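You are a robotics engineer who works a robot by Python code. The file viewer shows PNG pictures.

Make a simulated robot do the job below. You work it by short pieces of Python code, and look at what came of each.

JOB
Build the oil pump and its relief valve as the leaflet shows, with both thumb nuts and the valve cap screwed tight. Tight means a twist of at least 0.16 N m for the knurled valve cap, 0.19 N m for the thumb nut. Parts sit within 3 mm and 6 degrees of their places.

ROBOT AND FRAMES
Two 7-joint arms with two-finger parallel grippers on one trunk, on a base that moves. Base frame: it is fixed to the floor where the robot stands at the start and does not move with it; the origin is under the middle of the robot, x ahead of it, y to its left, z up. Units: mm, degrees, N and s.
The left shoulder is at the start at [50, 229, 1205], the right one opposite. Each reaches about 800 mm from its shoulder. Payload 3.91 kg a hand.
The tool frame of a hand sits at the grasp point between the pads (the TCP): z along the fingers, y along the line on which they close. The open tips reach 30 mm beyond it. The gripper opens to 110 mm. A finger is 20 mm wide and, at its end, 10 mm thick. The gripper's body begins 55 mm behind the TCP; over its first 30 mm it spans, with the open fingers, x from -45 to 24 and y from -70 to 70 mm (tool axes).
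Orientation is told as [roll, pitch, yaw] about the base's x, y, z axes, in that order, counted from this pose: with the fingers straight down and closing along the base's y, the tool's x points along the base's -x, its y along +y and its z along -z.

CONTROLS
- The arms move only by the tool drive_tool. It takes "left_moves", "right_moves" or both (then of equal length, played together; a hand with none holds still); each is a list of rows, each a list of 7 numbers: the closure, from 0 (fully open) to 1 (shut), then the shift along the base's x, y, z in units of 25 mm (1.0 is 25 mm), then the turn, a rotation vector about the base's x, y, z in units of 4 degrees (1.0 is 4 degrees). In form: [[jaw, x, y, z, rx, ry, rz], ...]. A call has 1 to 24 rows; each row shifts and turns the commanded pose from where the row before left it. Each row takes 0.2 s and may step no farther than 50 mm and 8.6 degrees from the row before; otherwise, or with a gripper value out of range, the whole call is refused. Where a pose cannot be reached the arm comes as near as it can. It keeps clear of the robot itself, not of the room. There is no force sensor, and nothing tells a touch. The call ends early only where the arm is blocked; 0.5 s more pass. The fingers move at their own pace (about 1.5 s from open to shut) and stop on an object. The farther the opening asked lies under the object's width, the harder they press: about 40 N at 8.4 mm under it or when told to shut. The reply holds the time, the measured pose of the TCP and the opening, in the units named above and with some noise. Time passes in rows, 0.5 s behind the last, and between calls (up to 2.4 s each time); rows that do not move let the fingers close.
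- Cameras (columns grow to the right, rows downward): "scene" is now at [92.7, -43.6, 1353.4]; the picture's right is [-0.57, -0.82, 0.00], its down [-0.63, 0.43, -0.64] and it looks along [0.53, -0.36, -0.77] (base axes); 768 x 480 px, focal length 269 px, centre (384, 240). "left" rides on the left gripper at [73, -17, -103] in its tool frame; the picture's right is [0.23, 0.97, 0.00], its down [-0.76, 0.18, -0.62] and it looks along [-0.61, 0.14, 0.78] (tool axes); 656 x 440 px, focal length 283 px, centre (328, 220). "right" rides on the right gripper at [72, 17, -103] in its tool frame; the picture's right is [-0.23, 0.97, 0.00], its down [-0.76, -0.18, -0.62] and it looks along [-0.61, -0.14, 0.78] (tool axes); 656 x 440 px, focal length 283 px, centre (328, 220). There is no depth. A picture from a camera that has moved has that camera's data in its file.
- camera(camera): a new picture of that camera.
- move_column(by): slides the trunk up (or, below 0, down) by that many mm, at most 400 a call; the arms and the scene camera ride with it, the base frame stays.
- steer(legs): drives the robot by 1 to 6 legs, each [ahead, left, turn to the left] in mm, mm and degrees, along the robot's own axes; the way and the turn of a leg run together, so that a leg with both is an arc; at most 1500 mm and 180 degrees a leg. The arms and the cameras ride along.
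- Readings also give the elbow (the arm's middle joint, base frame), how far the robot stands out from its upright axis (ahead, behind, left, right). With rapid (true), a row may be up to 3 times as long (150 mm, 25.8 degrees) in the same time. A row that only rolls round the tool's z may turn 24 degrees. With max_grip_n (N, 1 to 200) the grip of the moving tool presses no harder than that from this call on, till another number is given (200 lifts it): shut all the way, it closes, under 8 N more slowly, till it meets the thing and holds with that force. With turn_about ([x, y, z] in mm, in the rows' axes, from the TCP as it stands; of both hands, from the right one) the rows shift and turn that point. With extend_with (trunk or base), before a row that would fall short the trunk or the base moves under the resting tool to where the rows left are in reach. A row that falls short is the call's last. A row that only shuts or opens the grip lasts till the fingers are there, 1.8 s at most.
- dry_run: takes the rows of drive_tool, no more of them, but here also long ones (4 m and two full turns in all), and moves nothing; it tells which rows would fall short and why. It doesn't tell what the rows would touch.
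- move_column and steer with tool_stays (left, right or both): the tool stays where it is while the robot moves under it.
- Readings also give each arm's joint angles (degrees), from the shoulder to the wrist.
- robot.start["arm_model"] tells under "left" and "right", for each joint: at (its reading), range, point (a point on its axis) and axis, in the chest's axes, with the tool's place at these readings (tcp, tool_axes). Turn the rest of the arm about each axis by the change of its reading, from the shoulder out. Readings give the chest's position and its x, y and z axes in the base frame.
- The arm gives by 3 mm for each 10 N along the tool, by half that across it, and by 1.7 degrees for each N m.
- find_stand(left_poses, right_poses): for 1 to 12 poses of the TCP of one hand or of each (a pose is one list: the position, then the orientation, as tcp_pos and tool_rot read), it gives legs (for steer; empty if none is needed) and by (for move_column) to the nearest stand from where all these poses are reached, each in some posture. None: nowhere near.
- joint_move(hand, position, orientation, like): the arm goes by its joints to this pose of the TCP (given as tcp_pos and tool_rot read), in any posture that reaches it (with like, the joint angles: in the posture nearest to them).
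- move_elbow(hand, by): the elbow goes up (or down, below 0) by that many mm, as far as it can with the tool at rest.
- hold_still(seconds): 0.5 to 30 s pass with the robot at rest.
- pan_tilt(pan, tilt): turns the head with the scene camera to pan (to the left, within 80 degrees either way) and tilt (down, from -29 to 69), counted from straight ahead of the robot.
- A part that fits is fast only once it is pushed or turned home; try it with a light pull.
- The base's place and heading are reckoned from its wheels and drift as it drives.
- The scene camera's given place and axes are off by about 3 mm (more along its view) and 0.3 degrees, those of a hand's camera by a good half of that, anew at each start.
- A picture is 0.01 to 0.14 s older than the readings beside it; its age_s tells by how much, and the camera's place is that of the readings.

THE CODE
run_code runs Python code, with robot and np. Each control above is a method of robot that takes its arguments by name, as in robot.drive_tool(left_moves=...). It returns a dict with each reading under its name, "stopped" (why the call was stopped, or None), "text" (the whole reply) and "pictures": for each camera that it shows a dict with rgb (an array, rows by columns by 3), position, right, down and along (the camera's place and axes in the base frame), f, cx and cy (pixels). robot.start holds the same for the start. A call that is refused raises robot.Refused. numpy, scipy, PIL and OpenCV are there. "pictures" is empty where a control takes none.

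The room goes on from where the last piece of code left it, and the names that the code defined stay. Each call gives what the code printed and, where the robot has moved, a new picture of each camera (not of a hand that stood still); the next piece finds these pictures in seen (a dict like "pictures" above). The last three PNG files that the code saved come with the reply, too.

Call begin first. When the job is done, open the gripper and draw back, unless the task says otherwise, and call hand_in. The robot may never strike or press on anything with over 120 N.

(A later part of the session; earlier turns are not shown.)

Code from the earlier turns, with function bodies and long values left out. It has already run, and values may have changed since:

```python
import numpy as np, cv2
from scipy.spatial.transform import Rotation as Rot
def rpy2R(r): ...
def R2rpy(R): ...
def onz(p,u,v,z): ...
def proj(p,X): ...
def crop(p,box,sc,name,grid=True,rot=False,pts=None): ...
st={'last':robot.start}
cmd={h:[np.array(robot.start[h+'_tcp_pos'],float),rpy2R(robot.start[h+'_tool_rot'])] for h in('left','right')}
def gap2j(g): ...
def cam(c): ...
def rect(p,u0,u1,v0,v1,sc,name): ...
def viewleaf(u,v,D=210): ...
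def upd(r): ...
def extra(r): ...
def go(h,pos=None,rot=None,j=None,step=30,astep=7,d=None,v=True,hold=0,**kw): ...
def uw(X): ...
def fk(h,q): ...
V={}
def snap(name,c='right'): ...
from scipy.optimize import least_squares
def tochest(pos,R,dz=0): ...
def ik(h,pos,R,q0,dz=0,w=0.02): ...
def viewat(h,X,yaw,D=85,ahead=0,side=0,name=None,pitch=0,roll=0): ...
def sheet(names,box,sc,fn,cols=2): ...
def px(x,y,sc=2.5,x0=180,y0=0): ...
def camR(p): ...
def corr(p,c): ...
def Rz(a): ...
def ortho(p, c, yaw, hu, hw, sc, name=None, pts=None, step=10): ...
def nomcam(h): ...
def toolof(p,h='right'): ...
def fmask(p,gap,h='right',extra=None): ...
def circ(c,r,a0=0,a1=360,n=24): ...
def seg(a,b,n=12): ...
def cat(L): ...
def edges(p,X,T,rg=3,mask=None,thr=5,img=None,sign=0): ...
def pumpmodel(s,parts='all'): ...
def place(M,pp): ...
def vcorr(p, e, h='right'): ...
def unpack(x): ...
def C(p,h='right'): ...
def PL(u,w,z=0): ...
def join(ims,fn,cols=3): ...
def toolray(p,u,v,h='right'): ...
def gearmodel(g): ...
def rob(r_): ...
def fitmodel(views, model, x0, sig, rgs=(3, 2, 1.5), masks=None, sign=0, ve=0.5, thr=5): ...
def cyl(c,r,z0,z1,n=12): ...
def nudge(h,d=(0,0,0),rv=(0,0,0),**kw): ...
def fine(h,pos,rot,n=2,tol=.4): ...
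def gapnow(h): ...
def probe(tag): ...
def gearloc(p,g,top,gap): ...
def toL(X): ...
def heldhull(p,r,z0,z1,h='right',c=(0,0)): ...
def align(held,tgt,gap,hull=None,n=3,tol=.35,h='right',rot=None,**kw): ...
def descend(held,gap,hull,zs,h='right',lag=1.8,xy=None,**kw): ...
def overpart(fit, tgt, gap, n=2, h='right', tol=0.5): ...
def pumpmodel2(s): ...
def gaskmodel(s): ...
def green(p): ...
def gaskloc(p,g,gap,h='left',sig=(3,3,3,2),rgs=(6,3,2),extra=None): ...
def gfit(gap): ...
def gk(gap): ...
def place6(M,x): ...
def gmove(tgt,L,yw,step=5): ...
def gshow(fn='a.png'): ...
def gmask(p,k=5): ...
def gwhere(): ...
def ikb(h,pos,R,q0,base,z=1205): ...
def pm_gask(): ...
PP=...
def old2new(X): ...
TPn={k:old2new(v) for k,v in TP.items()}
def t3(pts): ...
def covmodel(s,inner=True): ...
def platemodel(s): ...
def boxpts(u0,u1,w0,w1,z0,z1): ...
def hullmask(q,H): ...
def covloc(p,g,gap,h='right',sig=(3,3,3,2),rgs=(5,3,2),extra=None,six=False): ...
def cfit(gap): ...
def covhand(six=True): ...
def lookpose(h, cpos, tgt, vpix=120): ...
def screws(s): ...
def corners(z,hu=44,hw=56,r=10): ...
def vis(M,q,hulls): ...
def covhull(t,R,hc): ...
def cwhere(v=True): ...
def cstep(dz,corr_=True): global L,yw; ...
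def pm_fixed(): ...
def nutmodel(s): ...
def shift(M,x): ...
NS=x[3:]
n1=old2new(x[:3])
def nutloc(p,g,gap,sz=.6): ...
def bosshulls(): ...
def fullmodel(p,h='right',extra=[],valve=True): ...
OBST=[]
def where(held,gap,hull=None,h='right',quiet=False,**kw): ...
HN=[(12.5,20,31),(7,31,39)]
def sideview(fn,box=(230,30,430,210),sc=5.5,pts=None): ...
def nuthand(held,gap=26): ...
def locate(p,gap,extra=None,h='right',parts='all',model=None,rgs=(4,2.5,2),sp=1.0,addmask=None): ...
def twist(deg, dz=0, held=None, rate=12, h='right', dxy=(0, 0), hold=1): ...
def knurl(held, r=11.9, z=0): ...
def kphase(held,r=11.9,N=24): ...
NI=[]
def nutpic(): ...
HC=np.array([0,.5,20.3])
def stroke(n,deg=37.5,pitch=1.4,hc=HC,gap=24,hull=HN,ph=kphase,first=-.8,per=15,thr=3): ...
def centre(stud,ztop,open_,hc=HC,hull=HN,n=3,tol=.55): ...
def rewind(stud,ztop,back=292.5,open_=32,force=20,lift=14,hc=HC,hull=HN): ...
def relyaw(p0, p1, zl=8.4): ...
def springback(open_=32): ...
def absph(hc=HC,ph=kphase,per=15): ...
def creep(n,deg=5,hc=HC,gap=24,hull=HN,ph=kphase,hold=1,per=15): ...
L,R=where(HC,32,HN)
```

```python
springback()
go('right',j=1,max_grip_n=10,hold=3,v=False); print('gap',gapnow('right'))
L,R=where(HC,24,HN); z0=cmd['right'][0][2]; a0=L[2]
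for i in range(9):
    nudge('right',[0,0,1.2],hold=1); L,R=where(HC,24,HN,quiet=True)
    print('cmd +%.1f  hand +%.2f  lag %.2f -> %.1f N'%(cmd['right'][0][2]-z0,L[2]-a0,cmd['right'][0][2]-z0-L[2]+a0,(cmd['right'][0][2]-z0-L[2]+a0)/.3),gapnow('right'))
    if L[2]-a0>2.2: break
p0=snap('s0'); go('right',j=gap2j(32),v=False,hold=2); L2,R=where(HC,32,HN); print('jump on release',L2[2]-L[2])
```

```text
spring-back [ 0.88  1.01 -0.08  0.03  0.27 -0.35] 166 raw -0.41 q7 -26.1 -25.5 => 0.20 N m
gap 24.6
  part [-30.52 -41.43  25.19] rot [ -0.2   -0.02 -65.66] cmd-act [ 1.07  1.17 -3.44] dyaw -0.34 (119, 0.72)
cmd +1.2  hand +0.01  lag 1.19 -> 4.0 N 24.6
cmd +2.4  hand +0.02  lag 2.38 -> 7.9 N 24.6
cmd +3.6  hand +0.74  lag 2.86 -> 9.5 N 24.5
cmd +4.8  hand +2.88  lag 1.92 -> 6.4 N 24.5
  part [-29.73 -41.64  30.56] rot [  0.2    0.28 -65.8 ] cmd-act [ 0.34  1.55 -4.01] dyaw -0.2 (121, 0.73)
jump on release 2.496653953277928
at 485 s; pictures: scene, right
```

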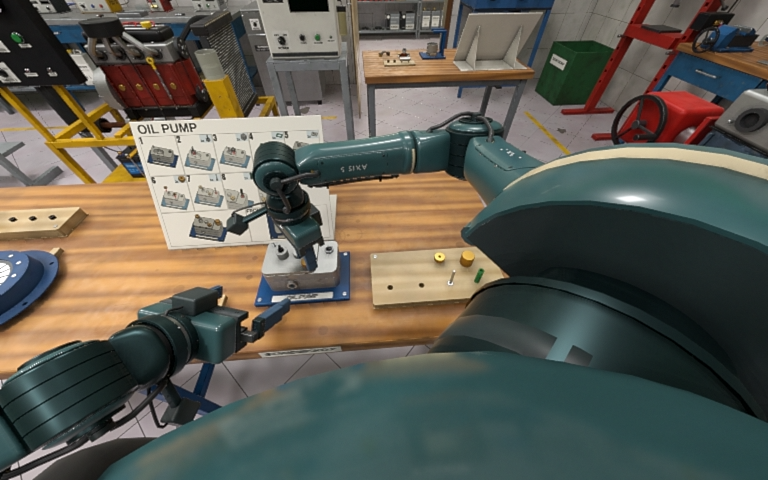

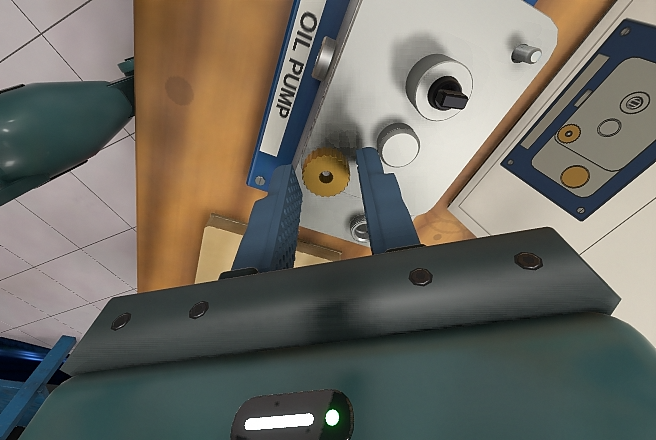

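```python
OBST.append(cyl(PL(-30,-41),12.5,PP[2]+9,PP[2]+26))
go('right',d=[0,0,50],step=12,v=False)
n2=TPn['n2'].copy(); n2[2]=n1[2]
go('right',[480,-560,990],[0,0,PP[3]],j=gap2j(40),v=False,astep=8)
go('right',[n2[0],n2[1],930],hold=2); print(st['last']['right_joint angles'])
def nutloc(p,g,gap,sz=.6):
    best=None
    for dx,dy in((0,0),(1.5,0),(-1.5,0),(0,1.5),(0,-1.5)):
        x=fitmodel([C(p)],lambda x:shift(nutmodel(NS),x),np.array(g)+[dx,dy,0],[3,3,sz],rgs=(3,2,1.5),masks=[fmask(p,gap)],ve=0)
        sc=st['fit'][1]+3/max(st['fit'][0],1)*10
        if best is None or sc<best[0]: best=(sc,x,st['fit'])
    x,st['fit']=best[1:]
    if st['fit'][0]<25 or st['fit'][1]>.9: raise RuntimeError('nut not where expected %s'%(st['fit'][:2],))
    return x
l,x,R=overpart(lambda p:nutloc(p,n2,40),[0,.5,45],40,n=1)
l,x,R=overpart(lambda p:nutloc(p,n2,40),[0,.5,20.3],40,n=3,tol=.45)
crop(C(V['cur']),(270,120,390,230),6,'a.png',pts=shift(nutmodel(NS),x)[0])
go('right',j=1,max_grip_n=25,hold=2)
p=snap('cur'); t,R=toolof(p); x=fitmodel([C(p)],lambda x:shift(nutmodel(NS),x),t+R@l,[1,1,.3],rgs=(2,1.5),masks=[fmask(p,26)],ve=0); heldn=R.T@(x-t); print(heldn,st['fit'][:2])
```

```text
right t 489.7 pos [452.3, -705.3, 932.5] rot [-0.1, 0.0, -11.0] gap 39.7 | cmd [ 451.62 -705.33  930.  ] [  0.     0.   -11.25] | stop None
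[61.9, 101.9, -82.7, 126.4, -97.7, 70.4, -114.0]
  in tool [ 0.6   1.65 76.63] world [ 452.27 -704.11  856.96] rot [ -0.05   0.02 -10.87] (np.int64(68), np.float64(0.43166986685292846))
  in tool [-0.68  0.73 44.11] world [ 452.8  -703.16  856.98] rot [ -0.15   0.13 -10.8 ] (np.int64(68), np.float64(0.4847467763659724))
  in tool [-0.68  0.73 44.11] world [ 452.8  -703.15  856.98] rot [ -0.15   0.13 -10.8 ] (np.int64(68), np.float64(0.4925445720222982))
  in tool [-0.23 -0.6  20.86] world [ 452.44 -704.53  857.23] rot [ -0.12  -0.03 -10.97] (np.int64(68), np.float64(0.6200368776053642))
  in tool [ 0.17  0.99 21.83] world [ 453.3  -703.83  856.8 ] rot [ -0.01  -0.01 -10.88] (np.int64(63), np.float64(0.42425828738924304))
  in tool [ 0.37  0.14 19.35] world [ 452.25 -704.48  856.89] rot [  0.09   0.03 -10.94] (np.int64(67), np.float64(0.6574473841889432))
right t 495.0 pos [451.3, -705.3, 875.2] rot [-0.1, 0.0, -11.0] gap 23.3 | cmd [ 451.82 -704.68  872.47] [  0.     0.   -11.25] | stop None
[ 0.22  0.42 19.33] (np.int64(44), np.float64(0.5684035001740901))
at 495 s; pictures: scene, right, a.png
```

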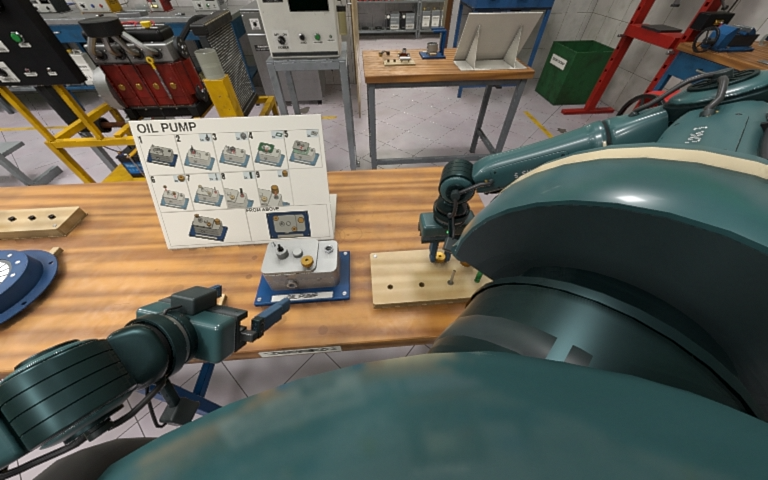

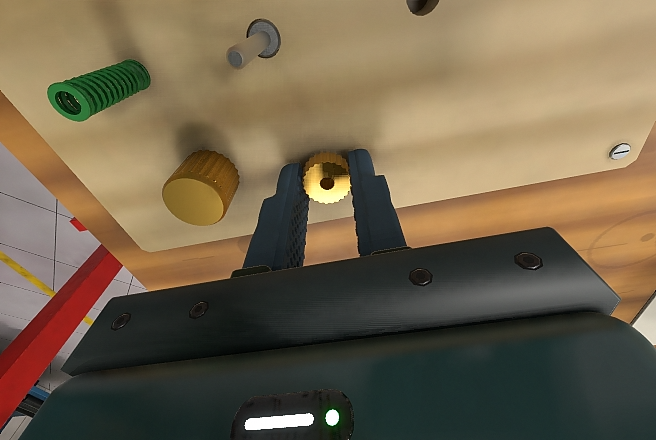

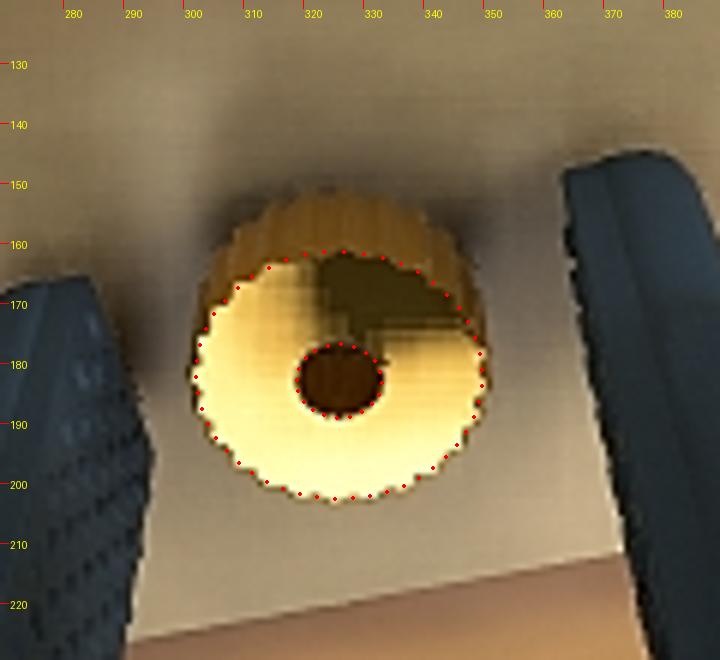

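```python
go('right',d=[0,0,25],step=6,v=False)
go('right',[470,-620,990],v=False)
go('right',PL(0,-30,100),[0,0,20],astep=6,step=20,v=False)
go('right',PL(30,41,90),[0,0,52],astep=6,step=20,hold=2); print(st['last']['right_joint angles'])
st['off']=np.array([0,0,-2.])
align(heldn,[30,41,41.5],24,HN,rot=rpy2R([0,0,52]),n=4)
crop(C(st['q']),(180,0,480,260),4,'a.png',pts=st['locpts'])
sideview('b.png',(340,110,420,190),10,pts=circ(PL(30,41,41.5),12)[0]);
```

```text
right t 502.1 pos [551.9, -345.1, 981.8] rot [0.1, 0.2, 52.3] gap 23.3 | cmd [ 551.06 -344.36  979.36] [ 0.  0. 52.] | stop None
[80.0, 31.1, -80.2, 80.6, -99.0, 93.3, -155.0]
  part [29.21 39.75 73.87] rot [-0.09  0.07 52.46] cmd-act [ 0.33  1.21 -3.2 ] dyaw -0.46 (116, 0.7)
  part [29.74 40.92 42.07] rot [-0.03  0.2  51.76] cmd-act [ 0.56  1.23 -3.77] dyaw -0.22 (82, 0.79)
  part [29.97 40.87 41.81] rot [ 0.15 -0.32 51.75] cmd-act [ 0.59  1.48 -4.08] dyaw 0.02 (82, 0.79)
  part [30.18 40.9  40.81] rot [ 0.05  0.21 52.25] cmd-act [ 0.37  1.53 -3.39] dyaw -0.23 (78, 0.8)
  part [30.36 40.92 41.91] rot [ 0.04  0.23 52.18] cmd-act [-0.04  1.55 -3.8 ] dyaw -0.41 (85, 0.76)
at 506 s; pictures: scene, right, a.png, b.png
```

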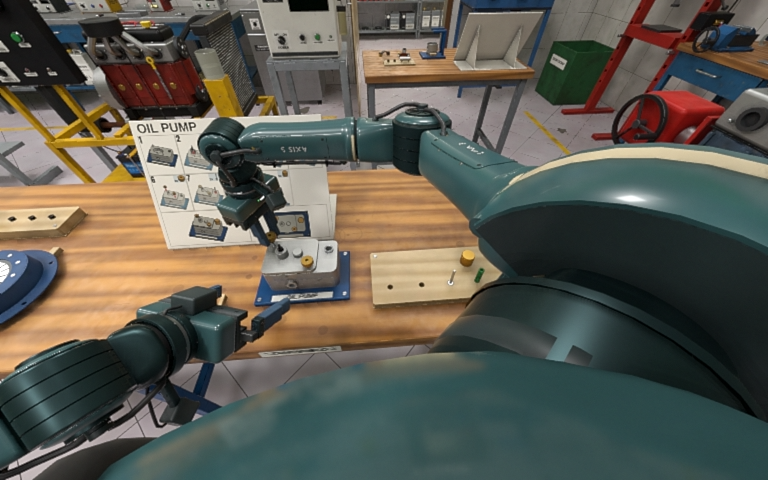

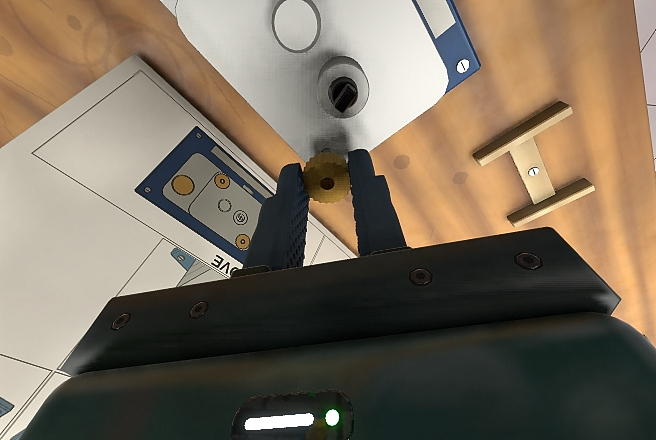

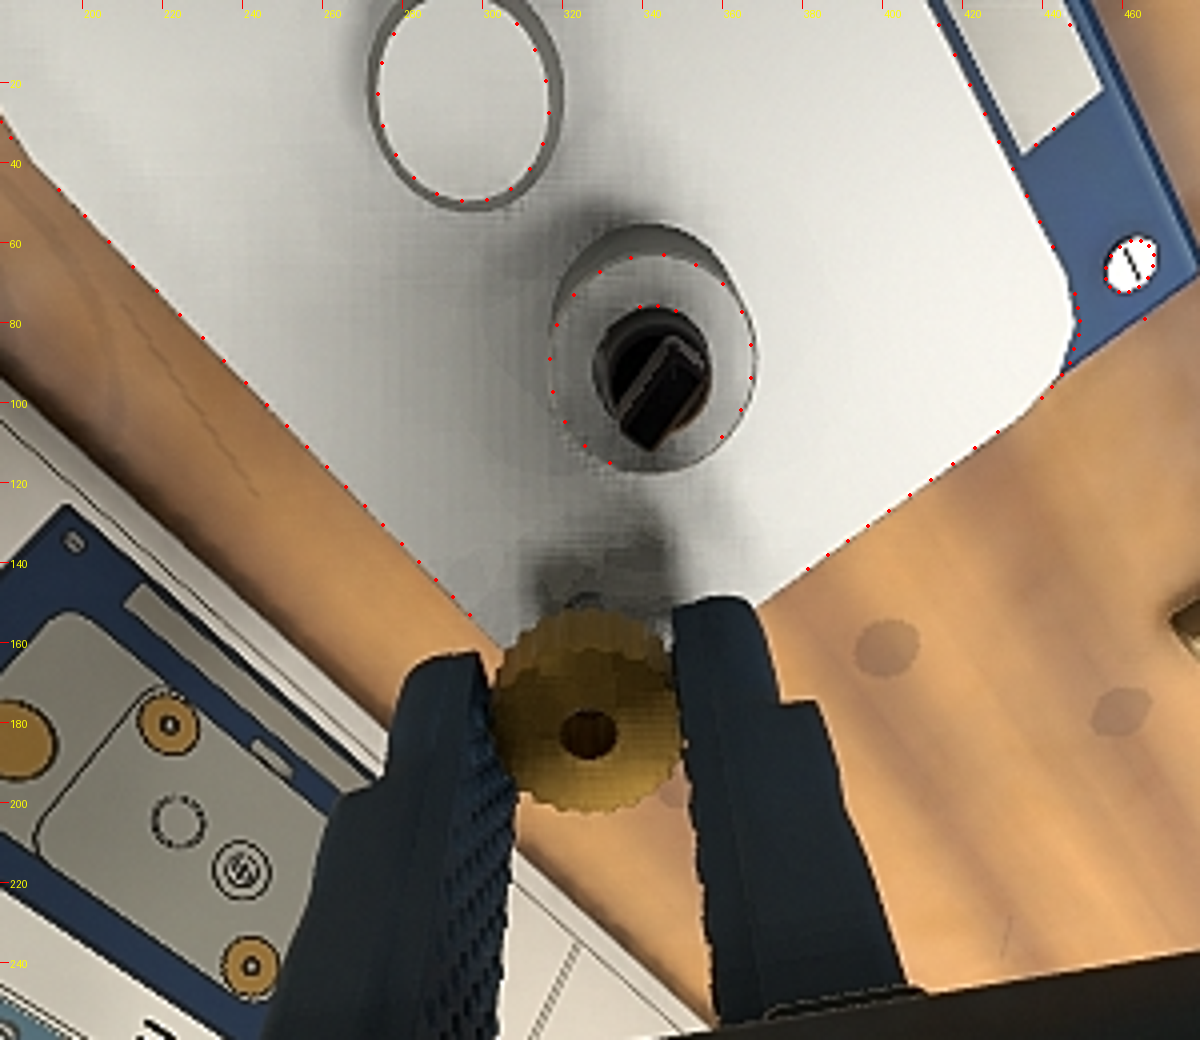

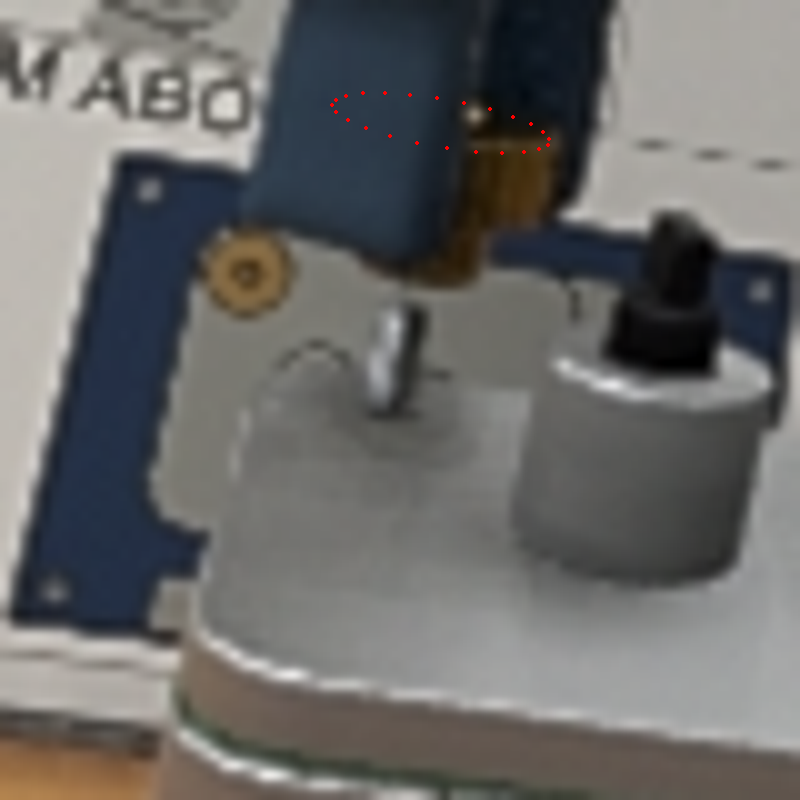

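```python
L,R=where(heldn,24,HN); z0=cmd['right'][0][2]-L[2]
for i in range(9):
    nudge('right',[0,0,-2],step=1,hold=1); L,R=where(heldn,24,HN); lag=z0-(cmd['right'][0][2]-L[2]); print('     lag',round(lag,2))
    if lag>1.2: break
if L[2]<32:
    L=stroke(8,deg=36.5,pitch=1.0,hc=heldn,first=0,thr=4.5)
sideview('b.png',(340,110,420,190),10);
```

```text
part [30.36 40.92 41.91] rot [ 0.04  0.23 52.18] cmd-act [-0.04  1.55 -3.8 ] dyaw -0.41 (85, 0.76)
  part [30.24 41.08 39.55] rot [-0.01  0.14 52.28] cmd-act [ 0.1   1.4  -3.44] dyaw -0.51 (80, 0.8)
     lag -0.36
  part [30.32 41.11 37.91] rot [-0.01  0.19 52.24] cmd-act [ 0.02  1.36 -3.8 ] dyaw -0.47 (78, 0.81)
     lag 0.0
  part [30.23 41.05 36.3 ] rot [-0.05  0.12 52.23] cmd-act [ 0.14  1.43 -4.19] dyaw -0.46 (89, 0.76)
     lag 0.39
  part [30.24 40.99 33.7 ] rot [ 0.    0.14 52.24] cmd-act [ 0.11  1.49 -3.59] dyaw -0.47 (83, 0.77)
     lag -0.21
  part [30.26 40.98 31.96] rot [ 0.    0.15 52.22] cmd-act [ 0.08  1.51 -3.85] dyaw -0.45 (80, 0.76)
     lag 0.05
  part [29.75 41.4  29.88] rot [ 0.01  0.19 52.26] cmd-act [ 0.59  1.07 -3.77] dyaw -0.49 (78, 0.8)
     lag -0.03
  part [29.73 41.4  29.89] rot [-0.19  0.04 51.89] cmd-act [ 0.69  1.09 -5.78] dyaw -0.12 (77, 0.8)
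     lag 1.98
  part [29.73 41.4  29.88] rot [-0.19  0.04 51.89] cmd-act [ 0.69  1.09 -5.77] dyaw -0.12 (77, 0.8)
      [(0.1, -7.3), (0.7, 0.5)]
  part [29.75 41.16 29.81] rot [-0.02  0.02 16.07] cmd-act [ 0.7   1.64 -5.8 ] dyaw -0.8 (95, 0.84)
      [(1.8, -0.8), (0.7, 0.9)] -119.6 23.3
  part [29.98 40.47 29.22] rot [ -0.19  -0.23 -20.84] cmd-act [ 0.78  2.44 -5.32] dyaw -0.39 (168, 0.8)
      [(2.1, 7.0), (1.2, 0.6)] -83.1 23.3
  part [29.86 39.78 29.39] rot [ -0.25  -0.36 -57.24] cmd-act [ 1.16  3.06 -5.59] dyaw -0.49 (92, 0.78)
      [(1.0, -0.0), (1.2, 0.4)] -47.3 23.3
  part [29.96 40.55 30.85] rot [ -0.05  -0.58 -93.93] cmd-act [ 1.28  2.06 -7.15] dyaw -0.3 (65, 0.8)
      [(1.6, -1.0), (1.5, -0.4)] -10.7 23.3
  part [29.23 40.15 28.76] rot [  -0.17   -0.44 -130.55] cmd-act [ 1.97  2.26 -5.15] dyaw -0.18 (72, 0.85)
      [(0.9, -1.5), (1.7, -0.5)] 25.3 23.3
  part [29.1  40.37 28.81] rot [  -0.03   -0.5  -166.9 ] cmd-act [ 1.96  1.81 -5.3 ] dyaw -0.33 (102, 0.85)
      [(1.7, -1.8), (2.0, -1.2)] 60.5 23.3
  part [29.08 41.19 28.58] rot [  0.15  -0.38 156.7 ] cmd-act [ 1.75  0.85 -5.18] dyaw -0.43 (116, 0.89)
      [(3.0, -2.0), (2.1, -1.6)] 96.1 23.3
  part [29.26 41.16 28.9 ] rot [ -0.01  -0.13 120.04] cmd-act [ 1.38  0.97 -5.6 ] dyaw -0.27 (63, 0.91)
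      [(0.3, -1.1), (1.7, -2.0)] 131.2 23.3
at 525 s; pictures: scene, right, a.png, b.png
```

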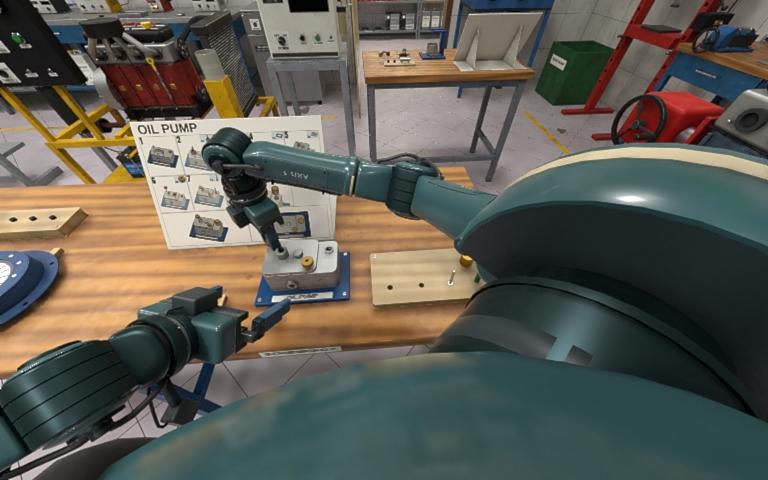

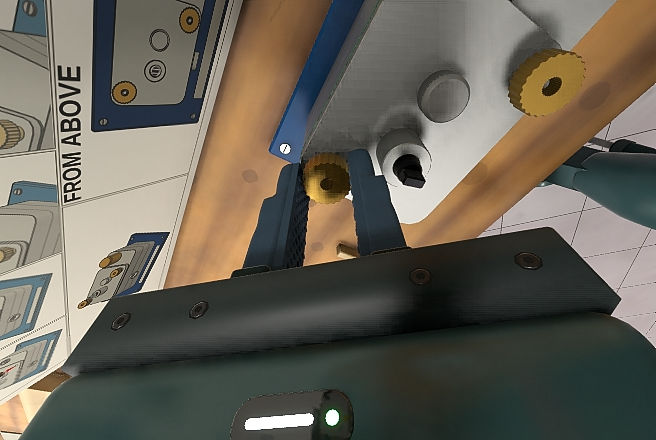

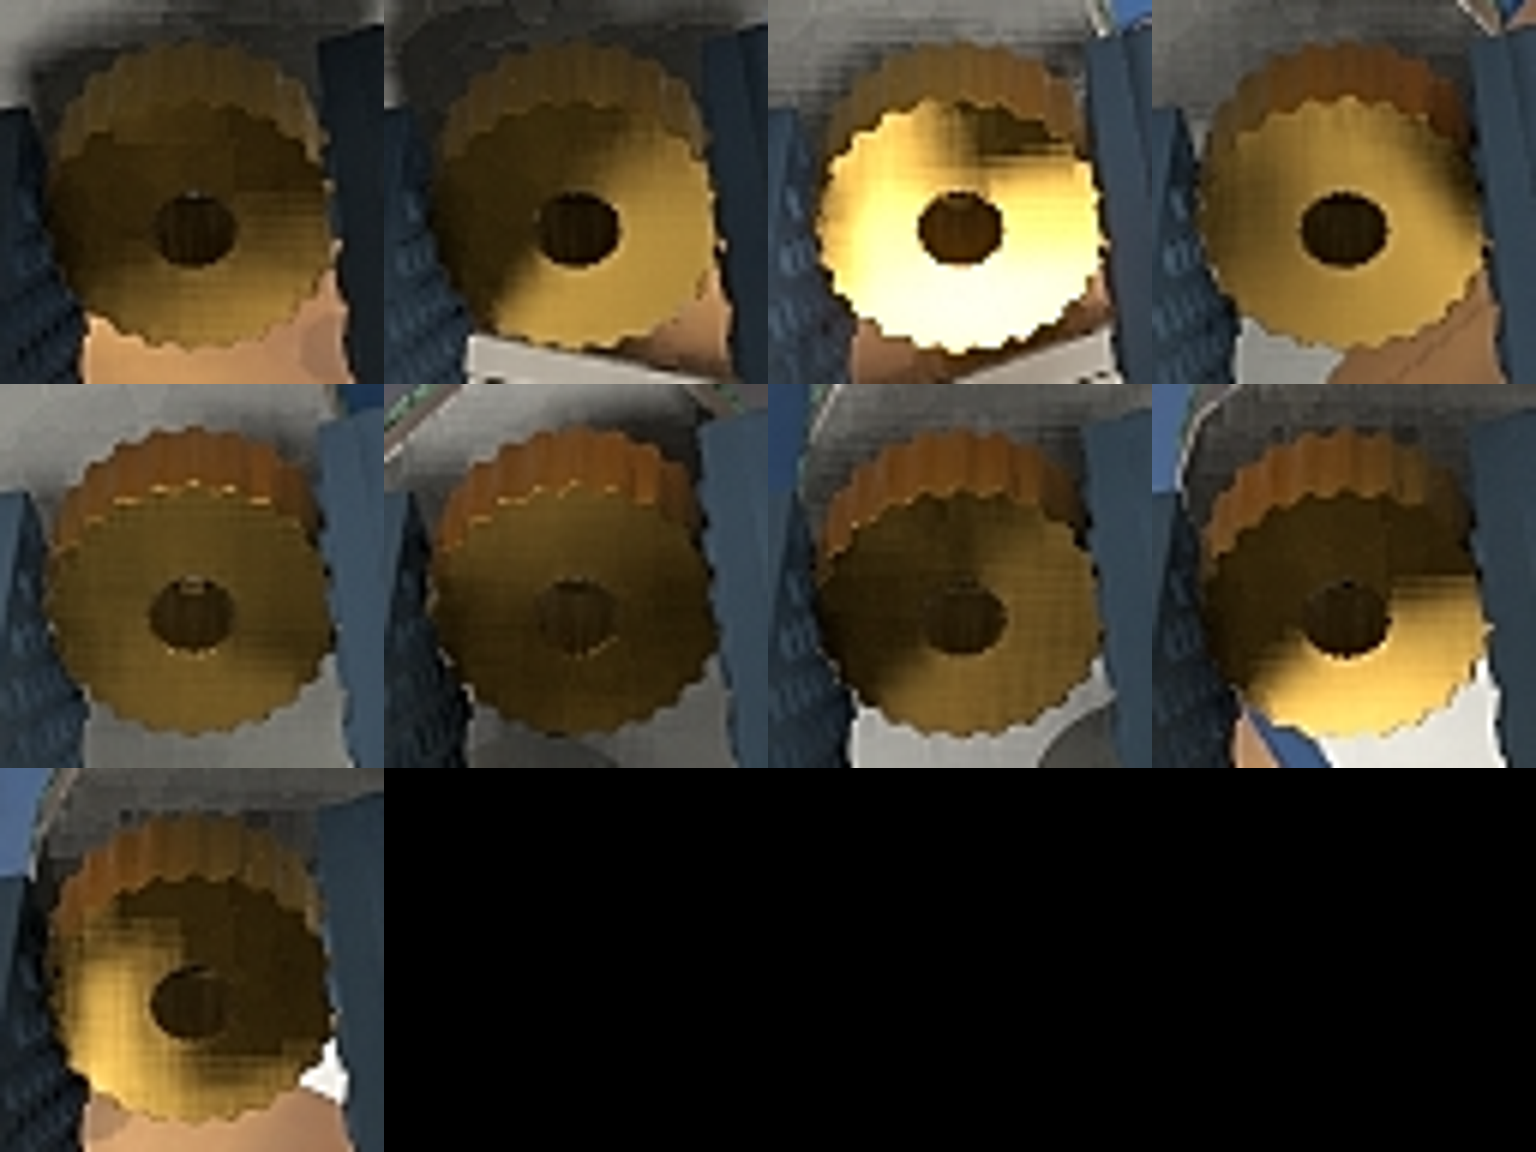

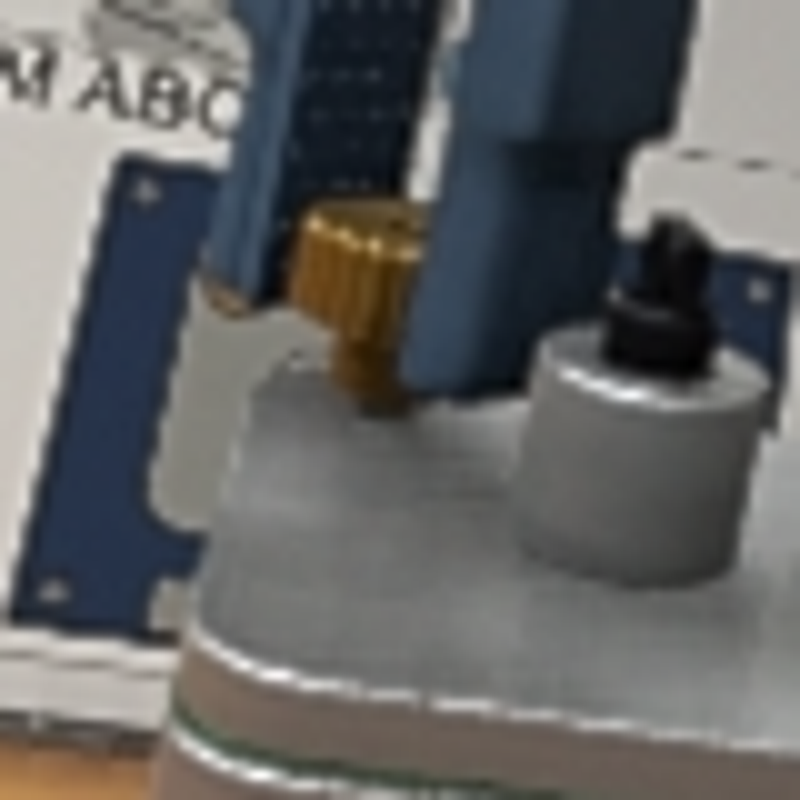

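```python
def centre(stud,ztop,open_,hc=HC,hull=HN,n=3,tol=.5,fit=None):
    for i in range(n+1):
        L,R=where(hc,open_,hull,quiet=True); q=st['q']
        try: tg=toL((fit or nutloc)(q,PL(*stud,ztop),open_,.3))
        except RuntimeError: tg=np.r_[stud,ztop]
        if np.linalg.norm(tg[:2]-stud)>1.6: tg=np.r_[stud,ztop]
        d=np.r_[tg[:2],ztop]-L; print('  centre',d,'part seen at',tg)
        if i==n or(np.linalg.norm(d[:2])<tol and abs(d[2])<1.2): break
        d[:2]*=.7; dw=Rz(PP[3])@d
        if np.linalg.norm(dw)<1.5: nudge('right',dw+[0,0,2.5]); nudge('right',[0,0,-2.5],hold=1)
        else: nudge('right',dw,step=5,hold=1)
def rewind(stud,ztop,back=292.5,open_=31,force=25,lift=16,hc=HC,hull=HN,rel=29,fit=None,grip=True):
    go('right',j=gap2j(rel),v=False,hold=1)
    nudge('right',[0,0,lift],step=7)
    if open_-rel>3: go('right',j=gap2j(open_),v=False)
    else: open_=rel
    if st['last']['right_joint angles'][5]>98:
        upd(robot.move_elbow(hand='right',by=50))
    while st['last']['right_joint angles'][6]-back<-167: back-=22.5
    if back>0: twist(-back,rate=20,hold=3)
    st['off']=st['off']*[1,1,0]+[0,0,-3.5]
    L,R=where(hc,open_,hull); rv=Rot.from_matrix(rpy2R([0,0,R2rpy(R)[2]])@R.T).as_rotvec(degrees=True)
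    d=np.r_[stud,ztop]-L; d[:2]*=.7
    if np.linalg.norm(d[:2])>3: raise RuntimeError('far off')
    nudge('right',Rz(PP[3])@d*[1,1,0],rv*.6); nudge('right',[0,0,d[2]],step=4,hold=1)
    centre(stud,ztop,open_,hc,hull,n=2,fit=fit)
    if grip: go('right',j=1,max_grip_n=force,hold=2,v=False); print('gap',gapnow('right'),st['last']['right_joint angles'])
def stroke(n,deg=36.5,pitch=1.0,hc=HC,gap=24,hull=HN,ph=kphase,first=-.8,per=15,thr=4.5):
    NI.clear()
    if first: nudge('right',[0,0,first],hold=1)
    L,R=where(hc,gap,hull,quiet=True); p0=ph(hc); nutpic(); st['slip']=False; out=[(round(L[2],1),p0[1][1])]
    for i in range(n):
        if st['last']['right_joint angles'][6]+deg>168: break
        twist(deg,-pitch*deg/360,rate=8,hold=1); L,R=where(hc,gap,hull,quiet=True); p1=ph(hc); nutpic(); out.append((round(L[2],1),p1[1][1]))
        if abs((p1[1][1]-p0[1][1]+per/2)%per-per/2)>thr: print('SLIP'); st['slip']=True; break
        p0=p1
    print('stroke',[(float(a),b) for a,b in out],'gap',gapnow('right'),'q7',st['last']['right_joint angles'][6],'off',Rz(PP[3]).T@st['off']); join(NI,'a.png',5); return L
zt=29.0
for k in range(3):
    rewind([30,41],zt,open_=33); L=stroke(8); zt-=.8
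    if st['slip']: break
sideview('b.png',(340,110,420,190),10);
```

```text
part [30.02 42.06 42.09] rot [-0.36 -0.02 52.54] cmd-act [ 0.49  0.64 -3.76] dyaw -0.27 (80, 0.79)
  centre [-0.37  0.77 -0.94] part seen at [29.58 41.44 29.06]
  centre [ 0.38 -0.11  0.7 ] part seen at [29.56 41.46 29.04]
gap 23.8 [80.3, 30.8, -89.1, 78.9, -97.4, 84.2, -155.2]
stroke [(28.1, 5.3), (27.7, 5.6), (27.6, 5.3), (27.7, 5.5), (28.7, 5.7), (27.4, 6.2), (27.7, 6.8), (27.4, 7.1), (27.6, -7.5)] gap 23.5 q7 135.4 off [ 0.72  0.95 -4.95]
  part [29.88 41.27 42.93] rot [ 0.08 -0.36 53.25] cmd-act [ 0.26  1.41 -4.25] dyaw -0.48 (79, 0.8)
  centre [-0.09  0.2  -0.84] part seen at [29.66 41.41 28.3 ]
gap 23.8 [80.4, 30.7, -88.5, 79.0, -97.4, 85.3, -155.9]
stroke [(28.1, 1.4), (27.9, 1.2), (27.6, 1.3), (27.2, 1.1), (29.1, 1.2), (27.6, 1.2), (27.6, 1.1), (27.4, 1.1), (27.7, 1.0)] gap 23.8 q7 134.9 off [ 0.51  1.27 -5.31]
  part [30.   42.12 43.4 ] rot [ 0.13  0.01 53.49] cmd-act [ 0.16  0.26 -5.06] dyaw -0.22 (73, 0.81)
  centre [ 0.31  1.12 -0.15] part seen at [29.58 41.49 27.51]
  centre [-0.24 -0.82 -0.07] part seen at [29.54 41.46 27.52]
  centre [-0.17  0.23 -0.59] part seen at [29.54 41.5  27.5 ]
gap 23.7 [79.8, 30.8, -88.4, 78.7, -97.6, 84.6, -156.3]
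stroke [(27.2, -6.4), (26.9, -6.5), (26.7, -6.4), (26.6, -6.4), (28.2, -6.8), (26.7, -7.2), (26.7, 7.4), (26.4, 7.3), (26.7, 6.6)] gap 23.7 q7 133.8 off [ 1.04  0.28 -6.18]
at 589 s; pictures: scene, a.png, b.png
```

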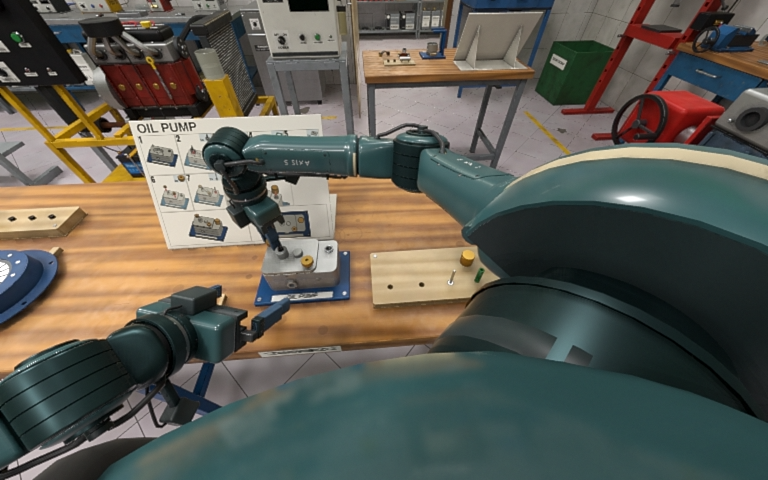

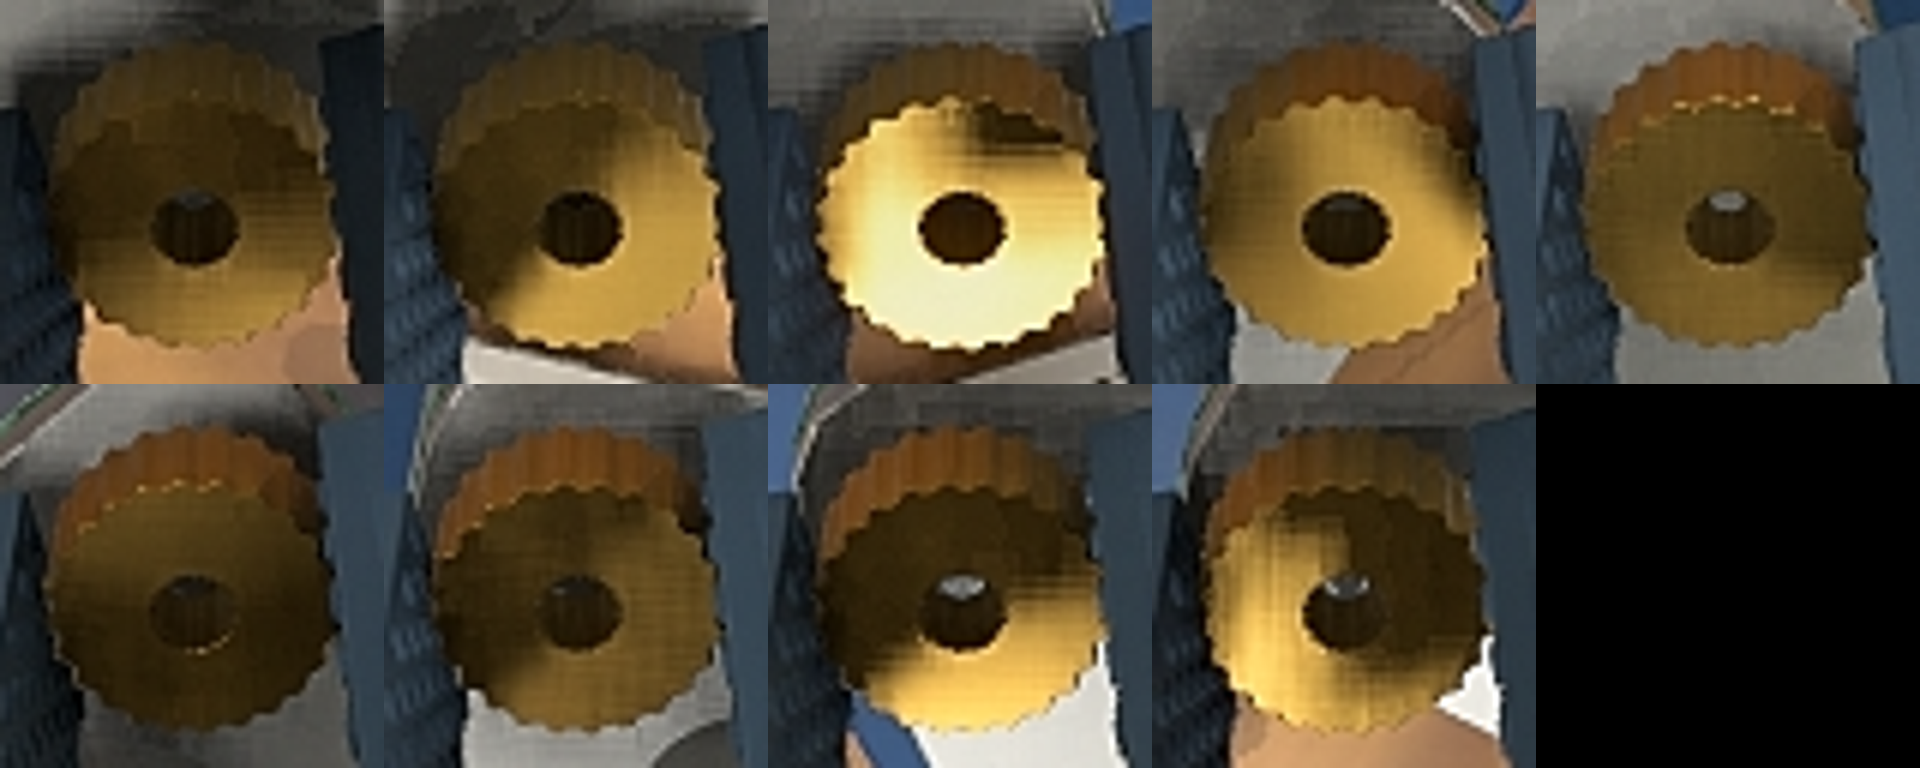

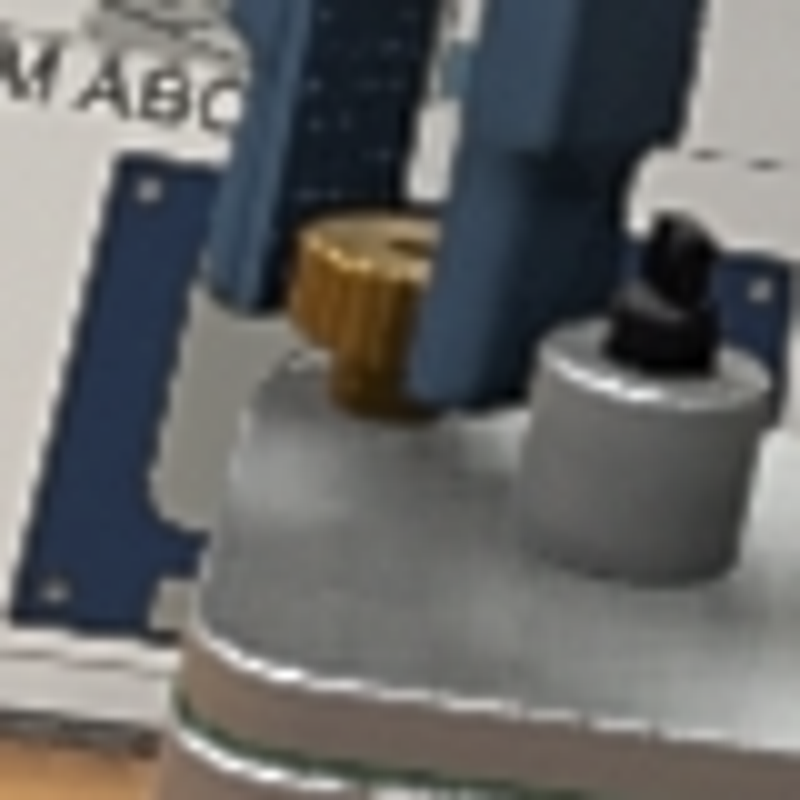

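```python
rewind([30,41],26.6,open_=33,force=40); L=stroke(8,first=0)
if not st['slip']:
    rewind([30,41],25.9,open_=33,force=40); creep(1,0); creep(14,deg=10,hold=2)
```

```text
part [29.51 40.16 42.  ] rot [-0.08 -0.05 54.03] cmd-act [ 0.77  1.62 -5.48] dyaw -0.26 (76, 0.78)
  centre [-0.04  0.27 -0.53] part seen at [29.52 41.34 26.76]
gap 23.1 [79.6, 30.7, -87.8, 78.9, -98.1, 85.3, -156.7]
stroke [(26.9, -0.3), (26.7, -0.1), (26.4, -0.1), (26.8, -0.2), (27.9, -0.5), (26.7, -0.6), (26.5, -0.7), (26.4, -1.7), (26.6, -1.6)] gap 23.1 q7 133.0 off [ 1.29  1.02 -6.34]
  part [29.54 41.12 43.38] rot [-0.04  0.18 54.52] cmd-act [ 1.04  1.17 -7.07] dyaw -0.25 (78, 0.82)
  centre [-0.54  0.26  0.1 ] part seen at [29.46 41.51 26.09]
  centre [-0.45  0.3  -0.56] part seen at [29.53 41.39 26.03]
  centre [-0.53  0.31  0.3 ] part seen at [29.54 41.43 26.  ]
gap 23.5 [79.0, 30.5, -87.4, 78.4, -98.5, 85.3, -157.5]
yaw 54.44 lag 0.17 raw lag 0.17 [(0.3, 6.1), (1.0, 5.7)] abs (np.float64(3.7), np.float64(3.3)) gap 23.5 z 25.1 -157.5
yaw 44.84 lag 0.57 raw lag 0.62 [(0.3, -1.3), (1.0, 5.7)] abs (np.float64(9.1), np.float64(1.1)) gap 23.5 z 25.0 -148.0
yaw 34.92 lag 0.65 raw lag 0.56 [(0.2, 7.2), (1.0, 5.8)] abs (np.float64(14.1), np.float64(12.7)) gap 23.5 z 25.1 -138.1
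yaw 25.07 lag 0.80 raw lag 0.60 [(0.7, 6.5), (1.0, 5.7)] abs (np.float64(4.4), np.float64(3.6)) gap 23.5 z 25.2 -128.1
yaw 14.70 lag 0.43 raw lag 0.21 [(1.1, 6.4), (1.0, 5.6)] abs (np.float64(9.1), np.float64(8.3)) gap 23.5 z 24.9 -117.9
yaw 4.98 lag 0.71 raw lag 0.54 [(1.8, 6.7), (1.1, 5.8)] abs (np.float64(14.2), np.float64(13.3)) gap 23.5 z 24.7 -108.1
yaw -5.17 lag 0.57 raw lag 0.46 [(1.5, 7.1), (1.2, 5.7)] abs (np.float64(4.1), np.float64(2.7)) gap 23.5 z 24.6 -98.1
yaw -14.96 lag 0.77 raw lag 0.65 [(0.5, -1.4), (1.4, 5.8)] abs (np.float64(9.2), np.float64(1.4)) gap 23.5 z 24.5 -88.3
yaw -24.79 lag 0.94 raw lag 0.77 [(1.5, -1.2), (1.6, 5.9)] abs (np.float64(14.3), np.float64(6.4)) gap 23.5 z 24.5 -78.4
yaw -34.97 lag 0.76 raw lag 0.54 [(0.3, 5.5), (1.5, 5.5)] abs (np.float64(4.5), np.float64(4.5)) gap 23.7 z 24.3 -68.1
yaw -44.79 lag 0.94 raw lag 0.82 [(1.5, 6.4), (1.5, 5.4)] abs (np.float64(9.8), np.float64(8.8)) gap 23.7 z 24.0 -58.3
yaw -55.09 lag 0.65 raw lag 0.65 [(1.2, 4.3), (1.7, 3.6)] abs (np.float64(1.3), np.float64(0.6)) gap 23.8 z 24.8 -48.1
yaw -65.22 lag 0.51 raw lag 0.55 [(0.1, 0.2), (0.1, -5.4)] abs (np.float64(0.2), np.float64(9.6)) gap 23.8 z 24.4 -38.2
yaw -75.27 lag 0.46 raw lag 0.64 [(0.1, -0.6), (0.3, -0.4)] abs (np.float64(0.1), np.float64(0.3)) gap 23.3 z 24.2 -28.4
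yaw -85.05 lag 0.68 raw lag 0.68 [(0.1, 1.3), (0.1, -3.4)] abs (np.float64(8.3), np.float64(3.6)) gap 23.3 z 25.4 -18.6
at 638 s; pictures: scene, right, a.png
```

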